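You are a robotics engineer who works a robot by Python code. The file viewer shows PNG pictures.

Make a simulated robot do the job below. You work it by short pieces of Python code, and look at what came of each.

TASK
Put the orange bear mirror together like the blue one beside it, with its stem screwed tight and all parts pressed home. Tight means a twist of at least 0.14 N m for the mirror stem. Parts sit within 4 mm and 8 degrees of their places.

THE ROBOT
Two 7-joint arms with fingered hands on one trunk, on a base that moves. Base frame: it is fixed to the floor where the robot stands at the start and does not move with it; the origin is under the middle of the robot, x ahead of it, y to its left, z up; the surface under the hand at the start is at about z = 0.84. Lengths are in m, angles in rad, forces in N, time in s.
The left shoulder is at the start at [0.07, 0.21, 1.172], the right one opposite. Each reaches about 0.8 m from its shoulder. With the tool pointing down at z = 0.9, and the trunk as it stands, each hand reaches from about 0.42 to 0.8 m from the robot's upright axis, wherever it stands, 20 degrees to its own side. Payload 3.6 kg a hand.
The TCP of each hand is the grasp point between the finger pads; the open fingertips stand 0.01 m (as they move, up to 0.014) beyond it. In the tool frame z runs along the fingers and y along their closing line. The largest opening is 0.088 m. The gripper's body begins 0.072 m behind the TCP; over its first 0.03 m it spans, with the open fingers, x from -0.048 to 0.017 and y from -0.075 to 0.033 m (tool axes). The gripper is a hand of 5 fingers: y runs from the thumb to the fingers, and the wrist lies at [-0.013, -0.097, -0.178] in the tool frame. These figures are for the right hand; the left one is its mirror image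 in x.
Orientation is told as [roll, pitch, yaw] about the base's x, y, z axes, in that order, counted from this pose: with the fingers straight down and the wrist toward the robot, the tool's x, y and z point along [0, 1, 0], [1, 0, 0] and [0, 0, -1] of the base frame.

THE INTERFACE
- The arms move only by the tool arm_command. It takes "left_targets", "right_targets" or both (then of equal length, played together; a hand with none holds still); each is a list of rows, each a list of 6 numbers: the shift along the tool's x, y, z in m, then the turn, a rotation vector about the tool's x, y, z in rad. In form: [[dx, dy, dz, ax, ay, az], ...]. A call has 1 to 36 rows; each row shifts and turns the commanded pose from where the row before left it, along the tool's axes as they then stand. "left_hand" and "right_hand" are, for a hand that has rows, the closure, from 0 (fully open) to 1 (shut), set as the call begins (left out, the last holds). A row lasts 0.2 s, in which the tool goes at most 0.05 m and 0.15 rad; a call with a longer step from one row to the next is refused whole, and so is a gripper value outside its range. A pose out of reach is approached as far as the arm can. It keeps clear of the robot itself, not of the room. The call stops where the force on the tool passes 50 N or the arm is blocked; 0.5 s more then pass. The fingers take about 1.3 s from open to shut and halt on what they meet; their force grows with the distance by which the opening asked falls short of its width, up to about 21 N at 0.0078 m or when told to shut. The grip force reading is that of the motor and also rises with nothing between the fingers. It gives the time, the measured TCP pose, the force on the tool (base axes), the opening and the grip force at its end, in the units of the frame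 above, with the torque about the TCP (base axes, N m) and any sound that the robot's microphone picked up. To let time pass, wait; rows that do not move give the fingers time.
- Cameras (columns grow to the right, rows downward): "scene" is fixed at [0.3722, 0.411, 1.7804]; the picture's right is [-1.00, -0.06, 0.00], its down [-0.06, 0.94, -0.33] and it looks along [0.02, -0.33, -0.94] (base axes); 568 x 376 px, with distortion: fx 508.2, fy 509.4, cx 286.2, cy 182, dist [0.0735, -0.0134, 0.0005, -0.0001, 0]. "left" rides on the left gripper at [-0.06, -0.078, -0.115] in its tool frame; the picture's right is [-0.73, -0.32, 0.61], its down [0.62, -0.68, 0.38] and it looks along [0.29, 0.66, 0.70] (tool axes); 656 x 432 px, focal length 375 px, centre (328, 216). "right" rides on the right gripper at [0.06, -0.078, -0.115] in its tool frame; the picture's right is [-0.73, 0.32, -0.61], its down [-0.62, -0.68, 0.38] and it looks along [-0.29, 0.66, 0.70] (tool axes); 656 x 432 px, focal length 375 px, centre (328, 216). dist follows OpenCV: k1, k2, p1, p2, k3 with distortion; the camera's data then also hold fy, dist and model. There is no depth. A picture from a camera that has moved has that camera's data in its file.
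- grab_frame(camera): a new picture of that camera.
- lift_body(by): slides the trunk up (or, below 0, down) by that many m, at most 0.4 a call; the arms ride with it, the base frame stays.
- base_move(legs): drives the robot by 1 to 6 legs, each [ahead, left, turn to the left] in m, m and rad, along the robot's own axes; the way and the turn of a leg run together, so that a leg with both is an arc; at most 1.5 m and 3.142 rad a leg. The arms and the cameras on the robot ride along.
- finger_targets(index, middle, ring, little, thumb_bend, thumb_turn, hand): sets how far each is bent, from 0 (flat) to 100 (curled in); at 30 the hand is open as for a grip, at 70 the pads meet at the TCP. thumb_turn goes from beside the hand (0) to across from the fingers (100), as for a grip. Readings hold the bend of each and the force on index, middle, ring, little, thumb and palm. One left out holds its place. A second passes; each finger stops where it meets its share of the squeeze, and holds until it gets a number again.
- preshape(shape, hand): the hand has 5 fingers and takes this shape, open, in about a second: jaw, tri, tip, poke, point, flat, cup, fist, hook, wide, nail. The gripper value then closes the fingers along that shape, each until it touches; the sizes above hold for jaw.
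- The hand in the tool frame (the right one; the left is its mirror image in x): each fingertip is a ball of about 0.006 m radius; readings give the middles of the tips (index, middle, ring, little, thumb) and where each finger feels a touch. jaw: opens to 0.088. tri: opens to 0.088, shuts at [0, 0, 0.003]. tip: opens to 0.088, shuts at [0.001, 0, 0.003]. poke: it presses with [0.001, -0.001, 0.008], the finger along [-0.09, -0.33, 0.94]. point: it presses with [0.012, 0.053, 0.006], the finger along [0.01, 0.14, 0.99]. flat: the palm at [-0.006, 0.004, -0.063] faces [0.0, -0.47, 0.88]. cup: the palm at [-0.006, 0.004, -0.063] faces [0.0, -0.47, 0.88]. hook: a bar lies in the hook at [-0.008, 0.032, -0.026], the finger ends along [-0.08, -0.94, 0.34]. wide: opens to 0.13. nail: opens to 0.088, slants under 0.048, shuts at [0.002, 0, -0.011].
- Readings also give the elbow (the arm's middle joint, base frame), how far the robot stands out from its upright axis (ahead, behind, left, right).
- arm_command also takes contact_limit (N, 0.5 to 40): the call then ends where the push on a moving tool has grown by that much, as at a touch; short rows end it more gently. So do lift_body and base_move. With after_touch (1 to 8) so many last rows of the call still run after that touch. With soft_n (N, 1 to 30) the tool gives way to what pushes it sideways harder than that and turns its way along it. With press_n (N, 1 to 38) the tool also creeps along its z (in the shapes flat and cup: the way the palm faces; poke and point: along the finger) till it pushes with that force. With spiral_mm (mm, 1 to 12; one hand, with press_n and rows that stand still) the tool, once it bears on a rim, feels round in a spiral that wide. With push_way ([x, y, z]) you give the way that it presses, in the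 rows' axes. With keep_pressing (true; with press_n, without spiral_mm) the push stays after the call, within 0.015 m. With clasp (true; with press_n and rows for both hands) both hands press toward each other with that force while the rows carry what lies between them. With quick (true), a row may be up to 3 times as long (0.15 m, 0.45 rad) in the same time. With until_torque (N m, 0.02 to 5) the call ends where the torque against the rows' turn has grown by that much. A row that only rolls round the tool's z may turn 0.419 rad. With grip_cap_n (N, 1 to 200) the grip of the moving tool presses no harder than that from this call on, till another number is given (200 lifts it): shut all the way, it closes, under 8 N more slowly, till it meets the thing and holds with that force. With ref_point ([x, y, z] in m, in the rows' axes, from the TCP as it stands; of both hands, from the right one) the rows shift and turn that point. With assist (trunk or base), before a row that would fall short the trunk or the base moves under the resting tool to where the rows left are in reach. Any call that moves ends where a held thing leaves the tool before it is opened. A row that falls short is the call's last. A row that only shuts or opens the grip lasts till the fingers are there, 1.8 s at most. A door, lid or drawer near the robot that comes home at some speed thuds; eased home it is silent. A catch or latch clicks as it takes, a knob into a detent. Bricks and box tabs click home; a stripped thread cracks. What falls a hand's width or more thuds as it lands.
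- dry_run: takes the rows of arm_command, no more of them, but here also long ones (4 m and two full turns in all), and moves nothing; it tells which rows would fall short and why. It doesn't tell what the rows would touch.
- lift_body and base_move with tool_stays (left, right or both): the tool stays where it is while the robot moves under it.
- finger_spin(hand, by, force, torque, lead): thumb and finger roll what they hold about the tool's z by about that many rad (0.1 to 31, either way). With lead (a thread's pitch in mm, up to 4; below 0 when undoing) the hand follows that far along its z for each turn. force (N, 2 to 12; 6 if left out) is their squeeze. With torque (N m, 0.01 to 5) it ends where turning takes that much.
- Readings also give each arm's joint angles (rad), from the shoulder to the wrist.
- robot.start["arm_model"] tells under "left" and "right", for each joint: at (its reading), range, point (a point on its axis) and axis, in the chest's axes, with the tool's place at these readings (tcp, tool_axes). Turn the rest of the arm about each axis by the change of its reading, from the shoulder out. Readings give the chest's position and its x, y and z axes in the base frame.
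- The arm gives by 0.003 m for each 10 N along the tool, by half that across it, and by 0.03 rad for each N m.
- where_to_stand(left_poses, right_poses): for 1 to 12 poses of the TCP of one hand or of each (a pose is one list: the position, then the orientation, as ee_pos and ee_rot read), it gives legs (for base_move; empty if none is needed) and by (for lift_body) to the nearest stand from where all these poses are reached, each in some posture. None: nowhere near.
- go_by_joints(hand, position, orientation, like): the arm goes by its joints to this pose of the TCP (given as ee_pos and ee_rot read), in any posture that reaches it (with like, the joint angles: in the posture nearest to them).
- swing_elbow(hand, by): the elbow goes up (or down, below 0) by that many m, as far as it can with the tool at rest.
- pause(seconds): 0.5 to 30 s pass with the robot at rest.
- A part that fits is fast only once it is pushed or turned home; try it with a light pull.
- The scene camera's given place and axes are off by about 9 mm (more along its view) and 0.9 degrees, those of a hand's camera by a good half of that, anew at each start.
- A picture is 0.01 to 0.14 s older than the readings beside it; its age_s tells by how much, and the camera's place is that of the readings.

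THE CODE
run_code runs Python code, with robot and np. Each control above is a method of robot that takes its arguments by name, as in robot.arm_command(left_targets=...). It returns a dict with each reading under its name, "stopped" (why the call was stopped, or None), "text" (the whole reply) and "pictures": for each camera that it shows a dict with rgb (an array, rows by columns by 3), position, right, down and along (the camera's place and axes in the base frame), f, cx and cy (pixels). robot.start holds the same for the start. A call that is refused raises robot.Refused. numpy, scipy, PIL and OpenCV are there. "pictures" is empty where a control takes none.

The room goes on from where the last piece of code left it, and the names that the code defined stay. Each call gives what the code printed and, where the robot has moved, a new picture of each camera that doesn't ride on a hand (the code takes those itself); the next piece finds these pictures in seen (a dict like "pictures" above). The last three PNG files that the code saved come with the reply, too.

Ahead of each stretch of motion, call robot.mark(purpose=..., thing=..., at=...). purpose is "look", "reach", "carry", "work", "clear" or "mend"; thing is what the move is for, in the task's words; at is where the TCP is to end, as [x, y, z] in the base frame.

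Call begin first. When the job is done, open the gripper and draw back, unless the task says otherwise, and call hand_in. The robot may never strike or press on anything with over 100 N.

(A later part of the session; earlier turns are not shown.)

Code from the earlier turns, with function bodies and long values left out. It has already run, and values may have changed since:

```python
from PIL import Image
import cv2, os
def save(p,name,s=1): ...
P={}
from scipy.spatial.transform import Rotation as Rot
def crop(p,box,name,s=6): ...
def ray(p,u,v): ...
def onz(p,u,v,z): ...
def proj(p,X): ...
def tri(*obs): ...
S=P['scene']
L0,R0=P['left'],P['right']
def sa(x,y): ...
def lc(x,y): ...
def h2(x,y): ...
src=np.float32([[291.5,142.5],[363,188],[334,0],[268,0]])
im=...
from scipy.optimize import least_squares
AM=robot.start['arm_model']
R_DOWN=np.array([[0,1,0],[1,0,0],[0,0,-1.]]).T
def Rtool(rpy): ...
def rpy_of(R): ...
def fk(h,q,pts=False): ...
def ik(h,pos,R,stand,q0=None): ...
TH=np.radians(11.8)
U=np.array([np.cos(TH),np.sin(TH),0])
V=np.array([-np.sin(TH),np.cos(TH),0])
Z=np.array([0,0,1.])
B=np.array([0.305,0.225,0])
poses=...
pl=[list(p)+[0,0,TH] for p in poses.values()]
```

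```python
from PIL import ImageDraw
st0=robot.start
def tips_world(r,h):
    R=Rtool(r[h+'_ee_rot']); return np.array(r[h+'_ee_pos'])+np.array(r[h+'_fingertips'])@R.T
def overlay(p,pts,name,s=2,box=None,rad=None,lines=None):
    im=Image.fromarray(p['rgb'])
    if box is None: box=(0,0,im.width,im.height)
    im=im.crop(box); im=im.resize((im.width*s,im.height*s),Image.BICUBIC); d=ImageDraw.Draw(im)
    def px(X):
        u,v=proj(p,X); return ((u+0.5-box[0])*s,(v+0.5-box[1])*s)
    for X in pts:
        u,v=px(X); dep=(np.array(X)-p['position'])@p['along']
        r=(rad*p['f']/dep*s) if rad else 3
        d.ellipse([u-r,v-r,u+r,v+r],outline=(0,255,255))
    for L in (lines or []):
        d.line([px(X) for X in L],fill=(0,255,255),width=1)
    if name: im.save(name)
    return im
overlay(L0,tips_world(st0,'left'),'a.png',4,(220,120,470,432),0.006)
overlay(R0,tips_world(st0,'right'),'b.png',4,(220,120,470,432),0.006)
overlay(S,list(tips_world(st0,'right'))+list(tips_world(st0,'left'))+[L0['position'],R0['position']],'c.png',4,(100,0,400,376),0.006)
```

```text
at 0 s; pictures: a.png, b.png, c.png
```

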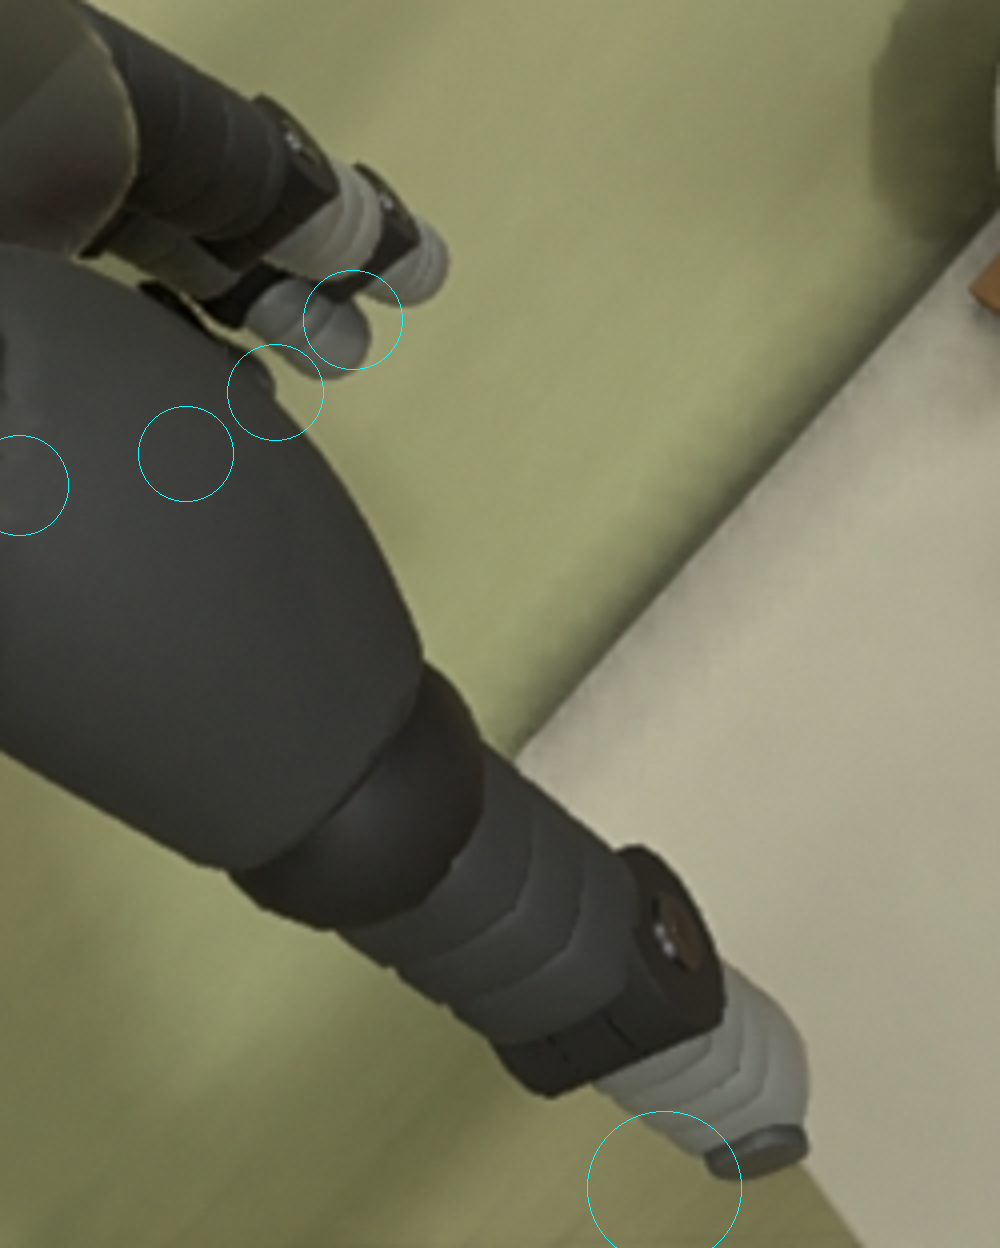

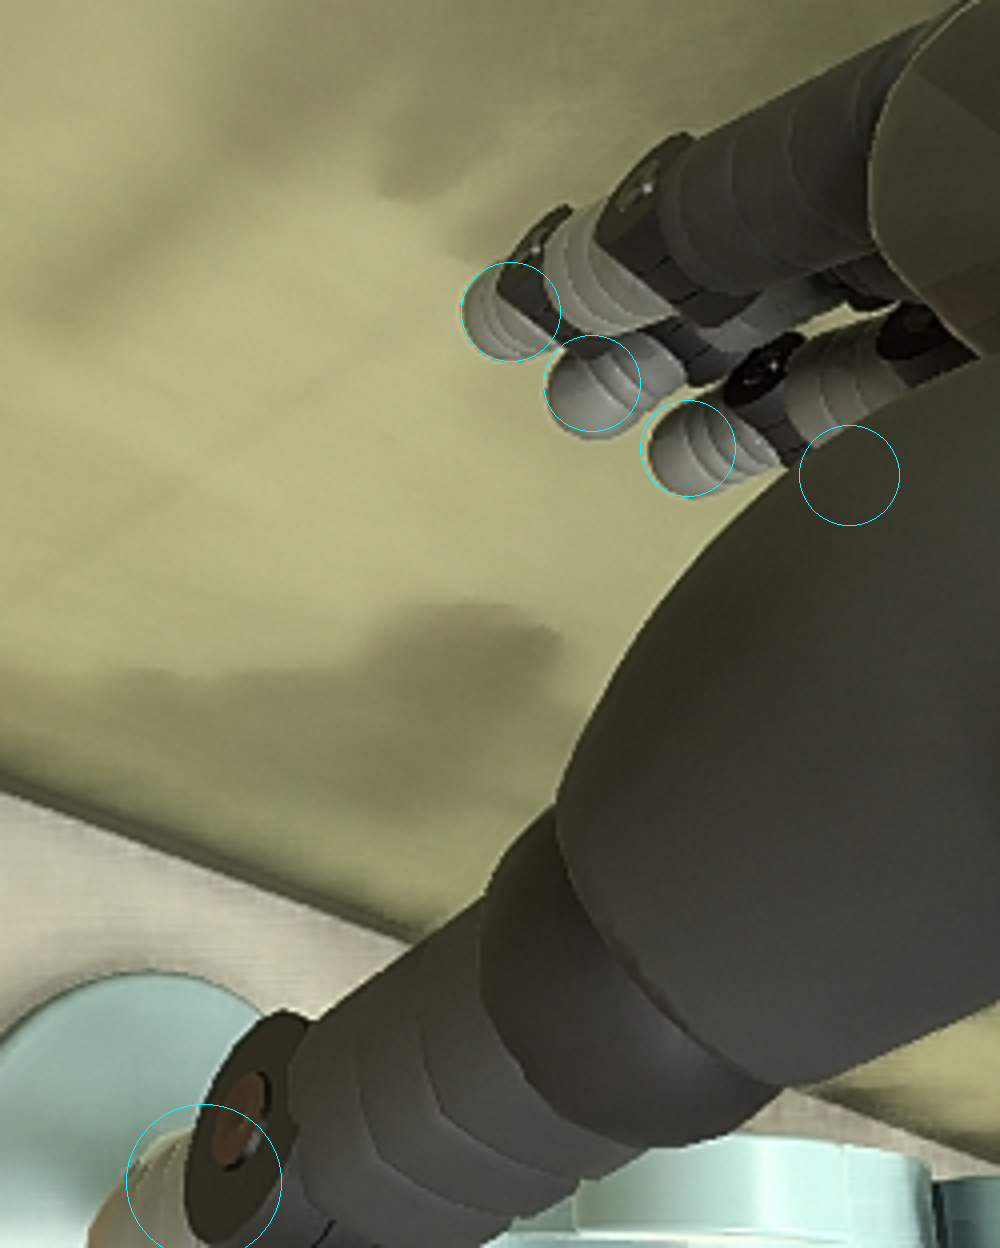

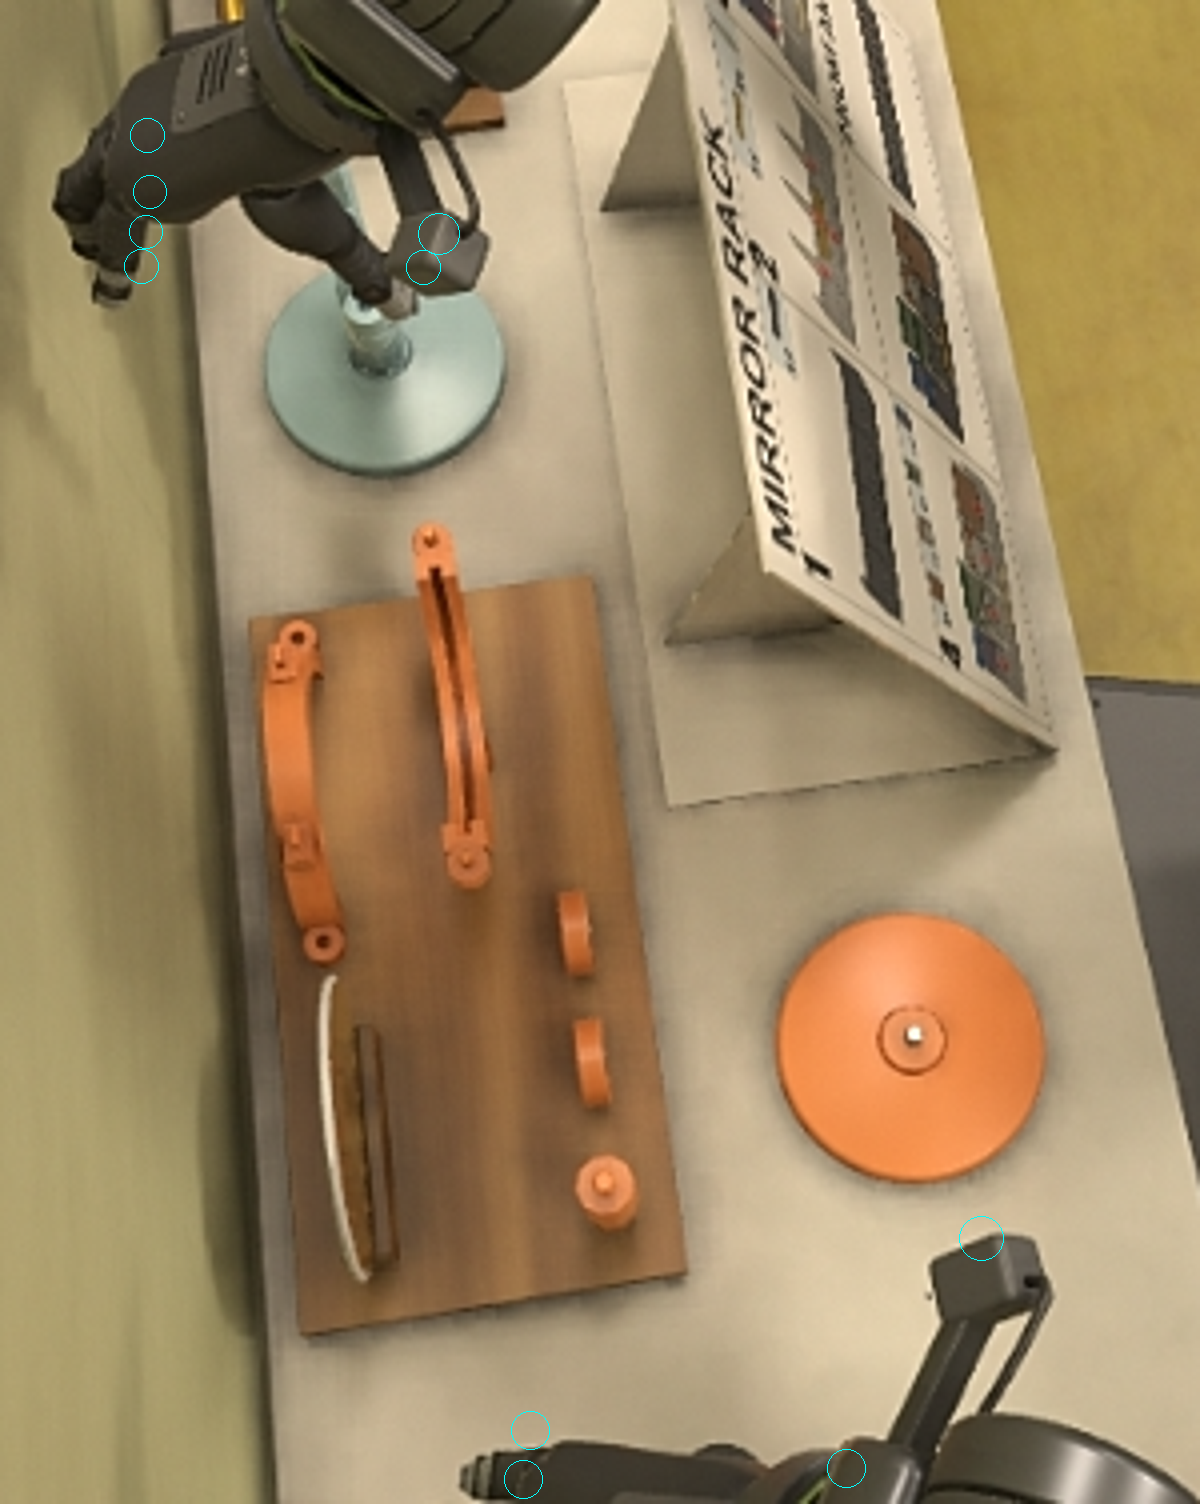

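```python
CAL={'scene':np.zeros(6),'left':np.zeros(6),'right':np.zeros(6)}
S['cam']='scene';L0['cam']='left';R0['cam']='right'
def cor(p,c=None):
    c=(CAL if c is None else c)[p['cam']]
    Rn=np.array([p['right'],p['down'],p['along']]).T
    uu,_,vt=np.linalg.svd(Rn); Rn=uu@vt
    Rt=Rn@Rot.from_rotvec(c[3:]).as_matrix()
    q=dict(p); q['position']=np.array(p['position'])+Rn@c[:3]; q['right'],q['down'],q['along']=Rt.T
    return q
KNOWN=[] # (pic,X,u,v,sig)
OBS={}   # name -> list of (pic,u,v,sig)
PRI=[]   # functions of pts dict -> residual list
def ob(n,p,uv,s=0.7): OBS.setdefault(n,[]).append((p,uv[0],uv[1],s))
tl,tr=tips_world(st0,'left'),tips_world(st0,'right')
KNOWN+= [(L0,tl[0],319.5,184,1.5),(L0,tl[1],300,202.5,1.5),(R0,tr[0],347.25,197.75,1.5),(R0,tr[1],368,217,1.5),(R0,tr[2],393.5,232,1.5),(S,tr[0],127.5,71.5,1.2),(S,tr[4],199.5,74,1.5),
         (L0,tl[4],220+735/4,120+1085/4,6)]
ob('stempeg',S,sa(603,1050));ob('stempeg',L0,lc(692,825))
ob('upL',S,sa(185,692));ob('upL',L0,lc(653,265))
ob('b4',S,sa(153,1280));ob('b4',L0,lc(132,768))
ob('b3',S,sa(731,1188));ob('b3',L0,lc(750,1180))
ob('b1',S,sa(75,209));ob('b1',R0,(828/5-.5,230+403/5-.5))
ob('b2',S,sa(587,143))
ob('upR',S,sa(146,235));ob('upR',R0,(702/5-.5,230+478/5-.5))
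ob('lowR',S,sa(344,78));ob('lowR',R0,(660/5-.5,230+903/5-.5),1.2)
ob('lowL',S,sa(400,566))
PRI.append(lambda X:[(X['b1'][2]-X[k][2])/0.0005 for k in('b2','b3','b4')]+[(X['b1'][2]-0.845)/0.006,(X['upL'][2]-X['upR'][2])/0.0005,(X['lowL'][2]-X['lowR'][2])/0.0005,
   ((X['b1']-X['b4'])@(X['b3']-X['b4']))/0.34/0.001]+list((X['b1']+X['b3']-X['b2']-X['b4'])[:2]/0.001))
PTS={}
def BA(verbose=True):
    names=list(OBS)
    for n in names:
        if n not in PTS:
            o=OBS[n]
            PTS[n]=tri(*[(cor(p),u,v) for p,u,v,s in o])[0] if len(o)>1 else onz(cor(o[0][0]),o[0][1],o[0][2],0.87)
    cams=['scene','left','right']
    sig={'scene':np.r_[.006,.006,.012,[.012]*3],'left':np.r_[[.004]*3,[.007]*3],'right':np.r_[[.004]*3,[.007]*3]}
    def un(x): return {c:x[6*i:6*i+6] for i,c in enumerate(cams)},{n:x[18+3*i:21+3*i] for i,n in enumerate(names)}
    def f(x):
        c,X=un(x); r=[]; cc={}
        def C(p):
            if id(p) not in cc: cc[id(p)]=cor(p,c)
            return cc[id(p)]
        for k in cams: r+=list(c[k]/sig[k])
        for p,Xk,u,v,s in KNOWN: r+=list((proj(C(p),Xk)-[u,v])/s)
        for n in names:
            for p,u,v,s in OBS[n]: r+=list((proj(C(p),X[n])-[u,v])/s)
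        for g in PRI: r+=list(g(X))
        return np.array(r)
    s=least_squares(f,np.r_[np.concatenate([CAL[c] for c in cams]),np.concatenate([PTS[n] for n in names])],x_scale=0.01,loss='soft_l1',f_scale=2)
    c,X=un(s.x); CAL.update(c); PTS.update(X)
    sd=np.sqrt(np.diag(np.linalg.pinv(s.jac.T@s.jac)))
    if verbose:
        print('cost',s.cost)
        for i,k in enumerate(cams): print(k,(CAL[k][:3]*1000).round(1),np.degrees(CAL[k][3:]).round(2),'sd',(sd[6*i:6*i+3]*1000).round(1))
        for i,n in enumerate(names):
            print(n,PTS[n].round(4),'uv',round(PTS[n]@U,4),round(PTS[n]@V,4),'sd',(sd[18+3*i:21+3*i]*1000).round(1),[tuple((proj(cor(p),PTS[n])-[u,v]).round(1).tolist()) for p,u,v,s_ in OBS[n]])
        print([tuple((proj(cor(p),Xk)-[u,v]).round(1).tolist()) for p,Xk,u,v,s_ in KNOWN])
BA()
Sc=cor(S)
def uvz(X): return np.array([X@U,X@V,X[2]]).round(4)
def W(u,v,z): return u*U+v*V+z*Z
print('dir',np.degrees(np.arctan2(*(PTS['b4']-PTS['b1'])[[0,1]]*[-1,1])))
for n,(u,v,z) in dict(base=(327.5,261.5,.85),stud=(328,258,.875),ear1=(243.5,233,.865),ear2=(247.5,265.5,.865),blue=(196,93,.85),tab1=(168,376,.84),tab2=(143,0,.84),tab3=(418,376,.84),tab4=(334,0,.84),st1=(364,187,.842),st2=(267,201,.842),gus=(266.5,160,.842),t0=(291.5,142.5,1.05),t1=(291.5,142.5,1.1)).items():
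    X=onz(Sc,u,v,z);print(n,X.round(3),uvz(X))
```

```text
cost 8.805117060543338
scene [-0.4 -4.3  4.5] [ 0.63  0.91 -0.76] sd [4.6 4.8 4. ]
left [-5.5  7.1 -0.8] [-0.16 -0.07  0.23] sd [1.1 1.2 2.2]
right [-0.5  0.2  8.7] [0.22 0.35 0.13] sd [1.4 1.2 3. ]
stempeg [0.4236 0.2956 0.92  ] uv 0.4751 0.2028 sd [2.4 1.8 5.4] [(0.0, -0.1), (-0.0, 0.0)]
upL [0.5645 0.1908 0.8616] uv 0.5916 0.0714 sd [2.7 1.9 4.9] [(-0.2, 0.3), (0.1, -0.1)]
b4 [0.5515 0.3595 0.8475] uv 0.6134 0.2391 sd [2.8 1.6 4.2] [(-0.1, -0.1), (-0.1, 0.1)]
b3 [0.3867 0.3227 0.8475] uv 0.4445 0.2369 sd [2.  1.8 4.3] [(0.0, -0.3), (-0.1, 0.0)]
b1 [0.6254 0.0288 0.8475] uv 0.6181 -0.0997 sd [2.6 2.1 4.2] [(-0.1, 0.1), (0.0, 0.1)]
b2 [ 0.4606 -0.0079  0.8475] uv 0.4492 -0.1019 sd [2.1 2.3 4.3] [(0.0, 0.0)]
upR [0.5968 0.0418 0.8616] uv 0.5927 -0.0811 sd [2.4 2.  4.9] [(0.4, 0.1), (0.1, -0.1)]
lowR [0.5246 0.0209 0.9474] uv 0.5178 -0.0868 sd [2.2 2.8 7.9] [(0.4, -0.0), (0.1, -0.3)]
lowL [0.4915 0.1701 0.9474] uv 0.5159 0.066 sd [2.3 2.5 7.9] [(0.0, 0.0)]
[(-0.0, 0.1), (-0.2, 0.1), (-0.4, -0.1), (0.2, -0.6), (-0.2, 1.3), (-0.4, 0.2), (-1.0, -0.8), (-0.1, -0.1)]
dir 12.598013177397638
base [0.292 0.218 0.85 ] [0.3299 0.1536 0.85  ]
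stud [0.293 0.217 0.875] [0.3311 0.152  0.875 ]
ear1 [0.449 0.179 0.865] [0.4763 0.0838 0.865 ]
ear2 [0.436 0.238 0.865] [0.4757 0.1441 0.865 ]
blue [ 0.576 -0.111  0.85 ] [ 0.5409 -0.2263  0.85  ]
tab1 [0.554 0.429 0.84 ] [0.63   0.3063 0.84  ]
tab2 [ 0.721 -0.336  0.84 ] [ 0.6374 -0.4764  0.84  ]
tab3 [0.129 0.4   0.84 ] [0.208  0.3648 0.84  ]
tab4 [ 0.3   -0.374  0.84 ] [ 0.2176 -0.4271  0.84  ]
st1 [0.225 0.065 0.842] [0.2339 0.0176 0.842 ]
st2 [0.412 0.108 0.842] [0.4253 0.0211 0.842 ]
gus [0.42  0.023 0.842] [ 0.4157 -0.0637  0.842 ]
t0 [0.373 0.075 1.05 ] [ 0.3803 -0.0025  1.05  ]
t1 [0.373 0.098 1.1  ] [0.385  0.0197 1.1   ]
at 0 s; pictures: none, as the robot has not moved
```

```python
TH=np.radians(12.5); U=np.array([np.cos(TH),np.sin(TH),0]); V=np.array([-np.sin(TH),np.cos(TH),0])
X,res=tri((Sc,92,41),(cor(R0),470,108)); print('wall frame corner',uvz(X),res)
for n in PTS: print(n,uvz(PTS[n]))
for n,(u,v,z) in dict(stud=(328,258,.875),tab1=(168,376,.84),tab2=(143,0,.84),tab3=(418,376,.84),st1=(364,187,.842),st2=(267,201,.842),t1=(291.5,142.5,1.095),chest=(453,130,1.2),chest2=(453,130,1.3),col=(423,240,0.35),col2=(455,200,0.85)).items():
    X=onz(Sc,u,v,z);print(n,X.round(3),uvz(X))
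print([np.linalg.norm(np.subtract(AM['left']['point'][a],AM['left']['point'][b])) for a,b in((1,3),(3,5))])
print(fk('left',st0['left_joint angles'],True))
for h in ('left','right'):
    T,RT,pp=fk(h,AM[h]['at'],True); print(h,'wrist in tool',RT.T@(pp[5]-T),RT.T@(pp[6]-T), 'tcp',T+st0['chest position'],st0[h+'_ee_pos'])
def Rt(roll=0,pitch=0,yaw=0):
    # angles (deg) about table axes: roll about U, pitch about V, yaw about Z
    return Rot.from_euler('z',TH).as_matrix()@Rot.from_euler('xyz',np.radians([roll,pitch,yaw])).as_matrix()@R_DOWN
print(Rt(0,10,0)@[0.013,-.097,-.178], Rt(-10,0,0)@[0.013,-.097,-.178])
```

```text
wall frame corner [ 0.6306 -0.1183  1.2038] [array([ 0.1, -0.5]), array([-1.5, -0.6])]
stempeg [0.4776 0.1969 0.92  ]
upL [0.5924 0.0641 0.8616]
b4 [0.6163 0.2316 0.8475]
b3 [0.4474 0.2314 0.8475]
b1 [ 0.6168 -0.1072  0.8475]
b2 [ 0.448  -0.1074  0.8475]
upR [ 0.5917 -0.0884  0.8616]
lowR [ 0.5167 -0.0931  0.9474]
lowL [0.5166 0.0597 0.9474]
stud [0.293 0.217 0.875] [0.333 0.148 0.875]
tab1 [0.554 0.429 0.84 ] [0.6337 0.2985 0.84  ]
tab2 [ 0.721 -0.336  0.84 ] [ 0.6315 -0.4841  0.84  ]
tab3 [0.129 0.4   0.84 ] [0.2125 0.3623 0.84  ]
st1 [0.225 0.065 0.842] [0.2341 0.0147 0.842 ]
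st2 [0.412 0.108 0.842] [0.4256 0.0159 0.842 ]
t1 [0.373 0.096 1.095] [0.3847 0.0128 1.095 ]
chest [0.172 0.111 1.2  ] [0.192  0.0714 1.2   ]
chest2 [0.207 0.162 1.3  ] [0.237  0.1136 1.3   ]
col [-0.023  0.034  0.35 ] [-0.0152  0.0385  0.35  ]
col2 [0.053 0.081 0.85 ] [0.069  0.0679 0.85  ]
[np.float64(0.30817545327296914), np.float64(0.29267227405410307)]
(array([ 0.38525615,  0.41047076, -0.06731723]), array([[ 7.21520787e-04,  9.99998684e-01,  3.79599549e-03],
       [ 9.99996835e-01, -7.26226219e-04,  3.26729018e-03],
       [ 3.26933180e-03,  3.79407287e-03, -9.99996003e-01]]), array([[ 6.74000000e-02,  1.40500000e-01,  5.00000000e-04],
       [ 6.74000086e-02,  2.08400000e-01,  6.00000004e-04],
       [ 5.17627641e-02,  2.98712524e-01, -8.48375471e-03],
       [ 4.07049256e-02,  5.14921967e-01, -1.68288602e-02],
       [ 1.27063403e-01,  5.03485756e-01,  2.73173332e-02],
       [ 2.87710252e-01,  4.22631914e-01,  1.10167113e-01],
       [ 3.20923215e-01,  4.22761409e-01,  6.63770190e-02]]))
left wrist in tool [ 0.012671   -0.09688121 -0.17781419] [ 0.01268128 -0.06383453 -0.13389777] tcp [0.3875 0.4117 1.1038] [0.3911, 0.4148, 1.1018]
right wrist in tool [-0.01261697 -0.09686491 -0.17776834] [-0.0126767  -0.06371821 -0.13385179] tcp [0.5577 0.0219 1.1515] [0.5609, 0.0244, 1.1503]
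[-0.06589901 -0.00129383  0.19213965] [-0.10416169  0.02168109  0.17303835]
at 0 s; pictures: none, as the robot has not moved
```

```python
def seg_pts(a,b,n=6): return [a+(b-a)*t for t in np.linspace(0,1,n)]
PA=np.array([0.234,0.842]);PB=np.array([0.385,1.097]);PD=(PB-PA)/np.linalg.norm(PB-PA);PL=np.linalg.norm(PB-PA); VE=0.015
def d_stand(X):
    u,v,z=X@U,X@V,X[2]; t=np.clip((np.array([u,z])-PA)@PD,0,PL); d=np.array([u,z])-PA-t*PD
    return np.sqrt(d@d+max(0,v-VE)**2)
def body(h,q,stand):
    x,y,hd,cz=stand; Rz=Rot.from_euler('z',hd).as_matrix(); T,RT,pp=fk(h,q,True)
    o=np.array([x,y,cz]); return Rz@T+o,Rz@RT,pp@Rz.T+o,pp
def clear(h,q,stand):
    T,RT,pp,pl=body(h,q,stand); sx=1 if h=='right' else -1
    arm=min([d_stand(X)-0.05 for X in seg_pts(pp[3],pp[5],9)[:-2]]+[d_stand(X)-0.06 for X in seg_pts(pp[1],pp[3],4)])
    hand=min([d_stand(X)-0.045 for X in seg_pts(pp[3],pp[5],9)[-2:]+[pp[6]]]+[d_stand(T+RT@[0.06*sx,-.078,-.115])-0.025,d_stand(T+RT@[0.06*sx,-.09,-.13])-0.02])
    lo=np.array([-.12,-.15,-.22]);hi=np.array([.19,.15,.1])
    tr=min(np.linalg.norm(X-np.clip(X,lo,hi))-0.05 for X in seg_pts(pl[3],pl[5],6))
    return arm,hand,tr
QN=np.array([0.9,0.6,-0.9,1.5,0.9,-0.9,0.6])
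def ik2(h,pos,R,stand,starts=None):
    best=None
    for q0 in (starts or [QN,[2.0,0.5,-1.6,1.5,1.4,-1.2,1.2],[0.2,0.5,0,1.6,0,-0.8,0]]):
        q,e,m=ik(h,pos,R,stand,q0)
        sc=e*5-m
        if best is None or sc<best[0]: best=(sc,q,e,m)
    return best[1:]
KL=dict(low=(W(.517,-.017,.875),Rt(-5,5,0)),up=(W(.592,-.012,.91),Rt(0,-5,0)),glass=(W(.59,.15,.95),Rt(0,-5,0)),pl=(W(.333,.148,.94),Rt(-5,5,0)),top=(W(.333,.148,1.12),Rt(0,-5,0)),hold=(W(.333,.195,.865),Rt(0,0,-70)))
KR=dict(stem=(W(.477,.197,.89),Rt()),scr=(W(.333,.148,.90),Rt()),ear=(W(.476,.08,.87),Rt()),top=(W(.333,.148,1.11),Rt()),glass=(W(.59,.15,.95),Rt(0,-5,0)))
import time;t0=time.time()
for u0,v0,hd,cz in [(-.06,.14,0,1.2),(-.06,.14,0,1.28),(-.04,.2,-10,1.2),(-.04,.2,-20,1.2),(-.06,.08,0,1.22),(-.06,.22,-20,1.26)]:
    c=W(u0,v0,0); stn=(c[0],c[1],TH+np.radians(hd),cz); print('stand',u0,v0,hd,cz)
    for h,K in(('left',KL),('right',KR)):
        o=[]
        for n,(p,R) in K.items():
            q,e,m=ik2(h,p,R,stn,[QN]); a,b,t=clear(h,q,stn); o.append(f'{n}:e{e:.1f} m{m:.2f} c{a*100:.0f}/{b*100:.0f}/{t*100:.0f}')
        print('  ',h,' | '.join(o))
print(time.time()-t0)
```

```text
stand -0.06 0.14 0 1.2
   left low:e0.0 m0.19 c1/1/11 | up:e0.3 m0.00 c1/2/9 | glass:e0.0 m0.38 c17/11/16 | pl:e0.0 m0.26 c21/10/7 | top:e0.0 m0.21 c30/18/4 | hold:e0.0 m0.41 c30/20/12
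   right stem:e0.0 m0.29 c2/9/15 | scr:e0.0 m0.20 c9/9/6 | ear:e0.0 m0.30 c-4/-2/16 | top:e0.0 m0.30 c23/18/5 | glass:e0.0 m0.37 c1/8/15
stand -0.06 0.14 0 1.28
   left low:e0.0 m0.08 c0/-0/8 | up:e2.0 m0.00 c1/1/8 | glass:e0.0 m0.41 c16/11/15 | pl:e0.0 m0.20 c21/10/7 | top:e0.0 m0.16 c30/18/4 | hold:e0.0 m0.59 c30/20/11
   right stem:e0.0 m0.29 c2/9/13 | scr:e0.0 m0.13 c8/9/6 | ear:e0.0 m0.33 c-3/-2/15 | top:e0.0 m0.26 c24/18/6 | glass:e0.0 m0.41 c1/8/14
stand -0.04 0.2 -10 1.2
   left low:e0.0 m0.27 c2/1/12 | up:e0.0 m0.14 c2/3/11 | glass:e0.0 m0.31 c18/11/17 | pl:e0.0 m0.22 c20/10/5 | top:e0.0 m0.20 c30/18/2 | hold:e0.0 m0.27 c30/20/9
   right stem:e0.0 m0.31 c2/9/14 | scr:e0.0 m0.20 c9/9/4 | ear:e0.0 m0.35 c-3/-2/16 | top:e0.0 m0.24 c23/18/4 | glass:e0.0 m0.40 c0/8/15
stand -0.04 0.2 -20 1.2
   left low:e0.0 m0.30 c2/1/15 | up:e0.0 m0.28 c4/4/14 | glass:e0.0 m0.27 c18/11/19 | pl:e0.0 m0.08 c19/10/4 | top:e0.0 m0.08 c30/18/1 | hold:e0.0 m0.15 c30/20/7
   right stem:e0.0 m0.28 c3/9/13 | scr:e0.0 m0.24 c10/9/4 | ear:e0.0 m0.39 c-2/-2/15 | top:e0.0 m0.37 c24/18/4 | glass:e0.0 m0.23 c0/8/12
stand -0.06 0.08 0 1.22
   left low:e0.0 m0.36 c1/1/13 | up:e0.0 m0.27 c1/3/12 | glass:e0.0 m0.41 c16/11/18 | pl:e0.0 m0.17 c22/10/7 | top:e0.0 m0.06 c30/18/4 | hold:e0.0 m0.43 c29/20/14
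   right stem:e0.0 m0.26 c1/9/13 | scr:e0.0 m0.18 c9/9/6 | ear:e0.0 m0.29 c-4/-2/15 | top:e0.0 m0.31 c23/18/5 | glass:e0.0 m0.36 c0/8/13
stand -0.06 0.22 -20 1.26
   left low:e0.0 m0.34 c2/1/12 | up:e0.0 m0.26 c2/3/11 | glass:e0.0 m0.30 c18/11/19 | pl:e0.0 m0.15 c19/10/7 | top:e0.0 m0.13 c30/18/4 | hold:e0.0 m0.37 c30/20/9
   right stem:e0.0 m0.31 c5/10/11 | scr:e0.0 m0.22 c10/9/7 | ear:e0.0 m0.45 c-2/-2/13 | top:e0.0 m0.36 c24/18/7 | glass:e0.0 m0.16 c3/8/10
9.131803274154663
at 0 s; pictures: none, as the robot has not moved
```

```python
ST={}
def upd(r):
    ST.update({k:v for k,v in r.items() if k not in('pictures',)}); return r
upd(robot.start)
def show(r,h=None,more=()):
    upd(r)
    print('t',r.get('time'),'stopped:',r.get('stopped'))
    for hh in ([h] if h else ['left','right']):
        if hh+'_ee_pos' in r:
            R=Rtool(r[hh+'_ee_rot']); e=np.degrees(Rot.from_matrix(Rot.from_euler('z',-TH).as_matrix()@R@R_DOWN.T).as_euler('xyz'))
            print(hh,'uvz',uvz(np.array(r[hh+'_ee_pos'])),'rpy',e.round(1),'F',r[hh+'_ft_force'],'M',r[hh+'_moment'],'gap',r[hh+'_finger_gap'],'grip',r[hh+'_grip_force'],'ff',r[hh+'_finger forces'],'q',r[hh+'_joint angles'])
    known=set(st0.keys())
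    for line in r['text'].split('\n'):
        if line.split(':')[0] not in known: print('  >',line)
    for k in more: print(k,r.get(k))
    return r
PIC={}
def grab(tag,cams=('left','right','scene')):
    for c in cams:
        p=robot.grab_frame(camera=c)['pictures'][c]; p['cam']=c
        p['st']=dict(ST); PIC[tag+c[0]]=p
    return [PIC[tag+c[0]] for c in cams]
c=W(-.06,.21,0); print(c)
robot.mark(purpose='reach',thing='mirror stem',at=list(W(.477,.197,.89)))
show(robot.lift_body(by=0.06))
r=show(robot.base_move(legs=[[float(c[0]),float(c[1]),-0.07]]),more=['robot x, y, heading','chest position','chest axes'])
grab('1'); save(PIC['1l'],'left.png',2); save(PIC['1r'],'right.png',2); save(PIC['1s'],'scene.png',3)
```

```text
[-0.10403008  0.19203578  0.        ]
t 1.3 stopped: None
left uvz [0.4698 0.3197 1.1603] rpy [ -0.2  -0.1 -12.5] F [1.1, 0.1, -0.1] M [0.0, -0.02, 0.0] gap 0.0874 grip 0.1 ff [0.0, 0.1, 0.0, 0.1, 0.0, 0.0] q [-1.044, 1.37, 1.51, 2.189, 1.487, -1.412, 0.422]
right uvz [ 0.5525 -0.0976  1.2079] rpy [  0.    0.1 -12.6] F [0.0, 0.4, 0.3] M [-0.01, 0.0, 0.02] gap 0.0875 grip 0.1 ff [0.0, 0.1, 0.0, 0.0, 0.0, 0.1] q [2.032, 0.246, -1.677, 1.51, 1.398, -1.412, 1.288]
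t 4.0 stopped: None
left uvz [0.4441 0.5033 1.1618] rpy [ -0.2   0.1 -16.5] F [0.5, -0.7, -0.3] M [-0.02, 0.02, 0.0] gap 0.0874 grip 0.0 ff [0.1, 0.1, 0.0, 0.1, 0.0, 0.0] q [-1.044, 1.37, 1.511, 2.187, 1.489, -1.414, 0.422]
right uvz [0.4952 0.0816 1.2088] rpy [ -0.1   0.1 -16.5] F [0.6, 0.1, 0.2] M [-0.02, -0.02, 0.03] gap 0.0875 grip 0.0 ff [0.0, 0.0, 0.0, 0.0, 0.0, 0.0] q [2.033, 0.246, -1.677, 1.511, 1.398, -1.412, 1.288]
robot x, y, heading [-0.0942, 0.201, -0.067]
chest position [-0.0907, 0.2042, 1.2317]
chest axes [[0.9976, -0.0694, -0.0022], [0.0694, 0.9976, -0.0016], [0.0023, 0.0015, 1.0]]
at 4 s; pictures: scene, left.png, right.png, scene.png
```

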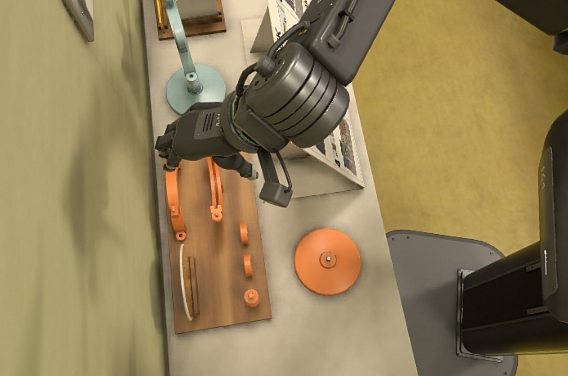

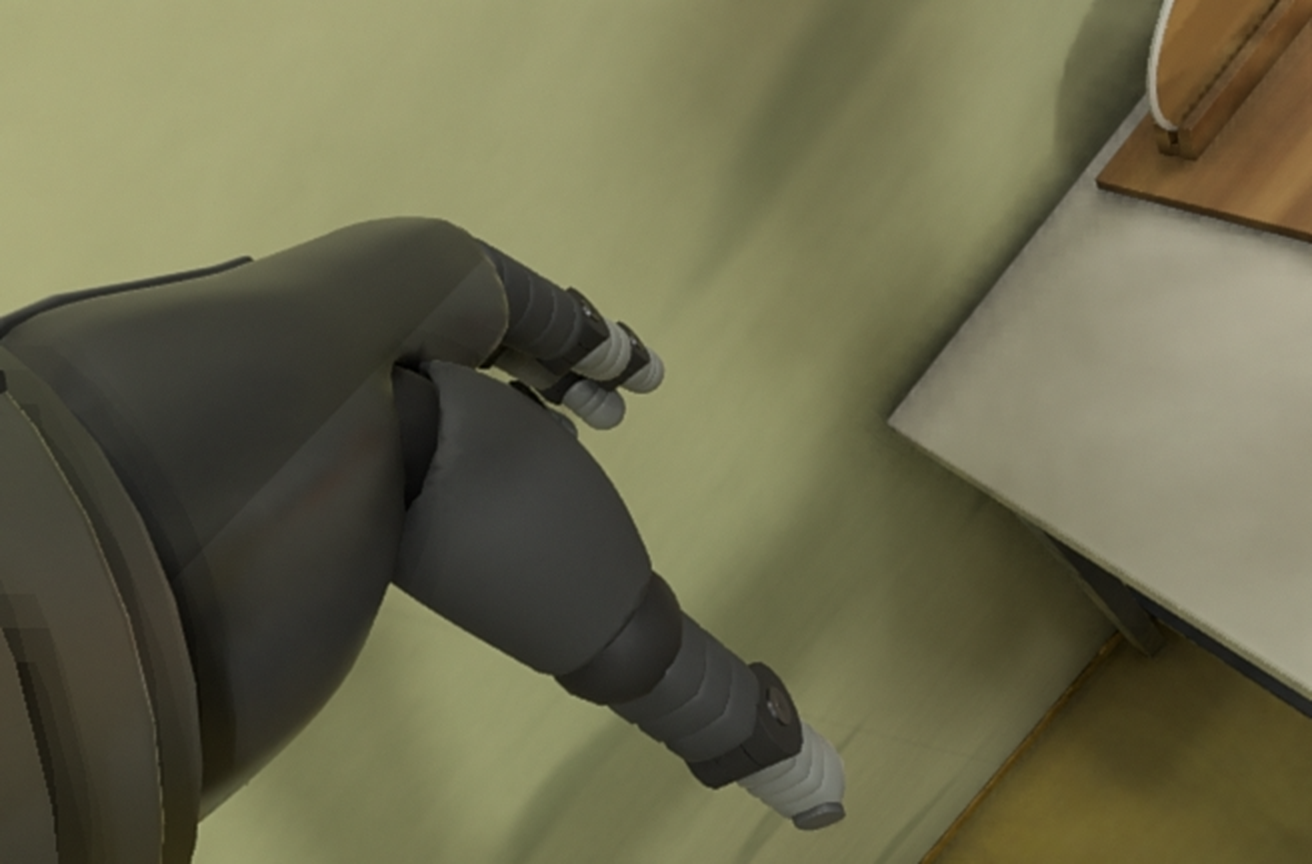

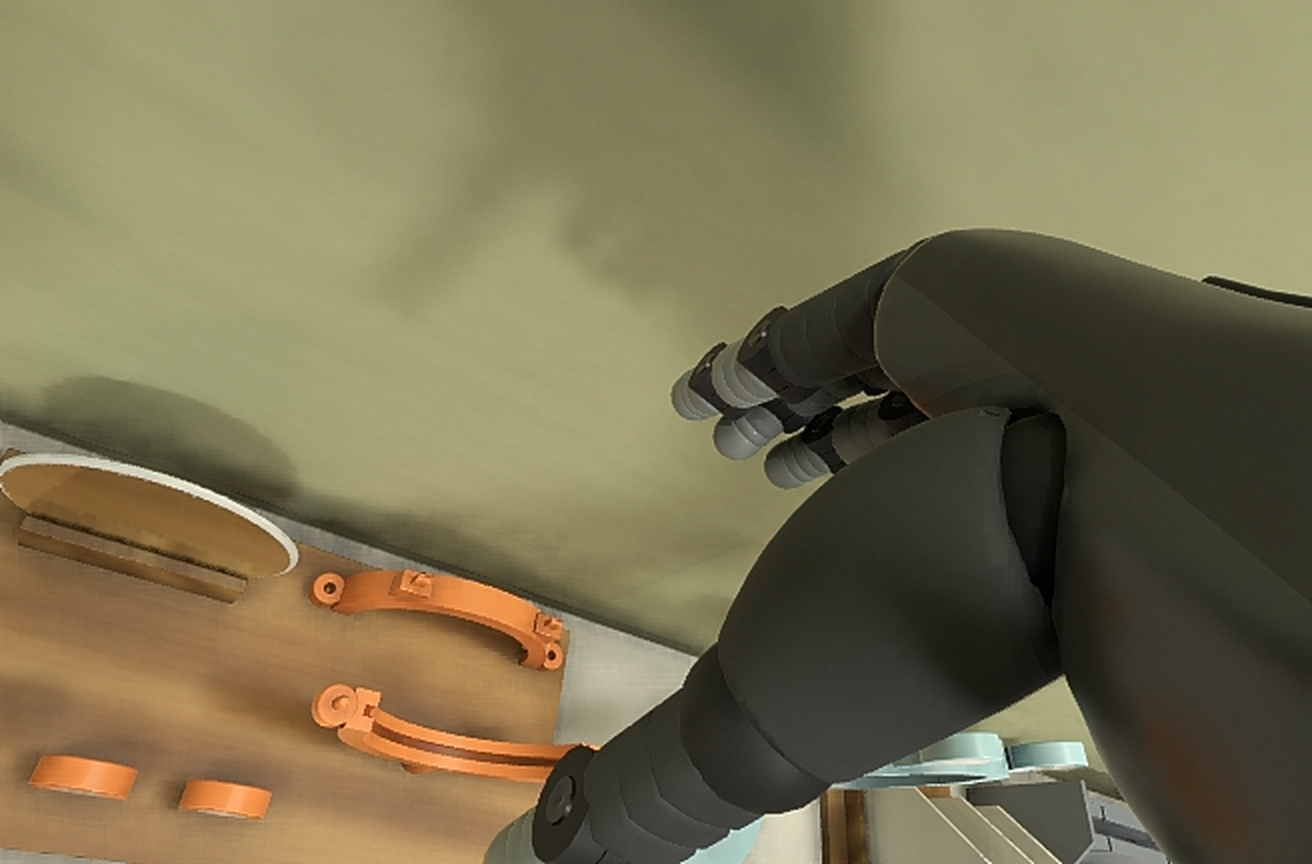

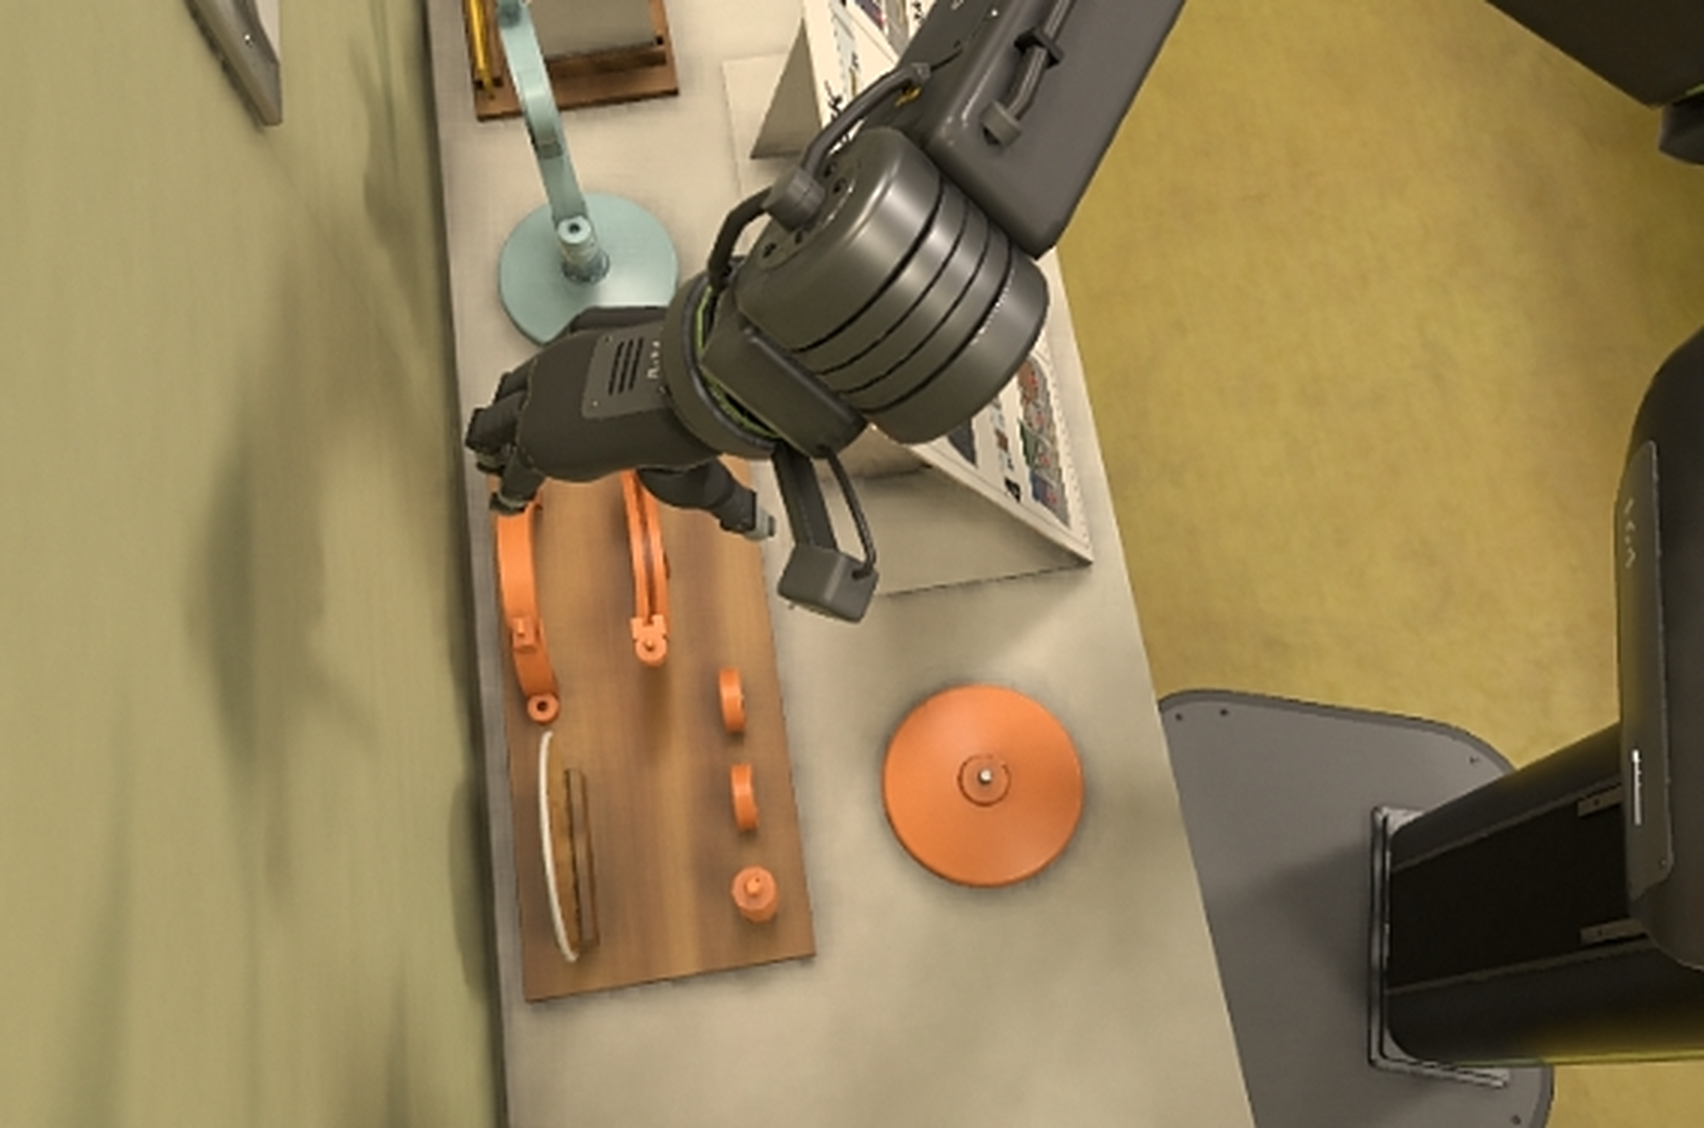

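```python
crop(PIC['1r'],(0,215,310,432),'a.png',5)
crop(PIC['1s'],(140,0,300,200),'b.png',7)
crop(PIC['1l'],(430,0,656,230),'c.png',5)
```

```text
at 4 s; pictures: a.png, b.png, c.png
```

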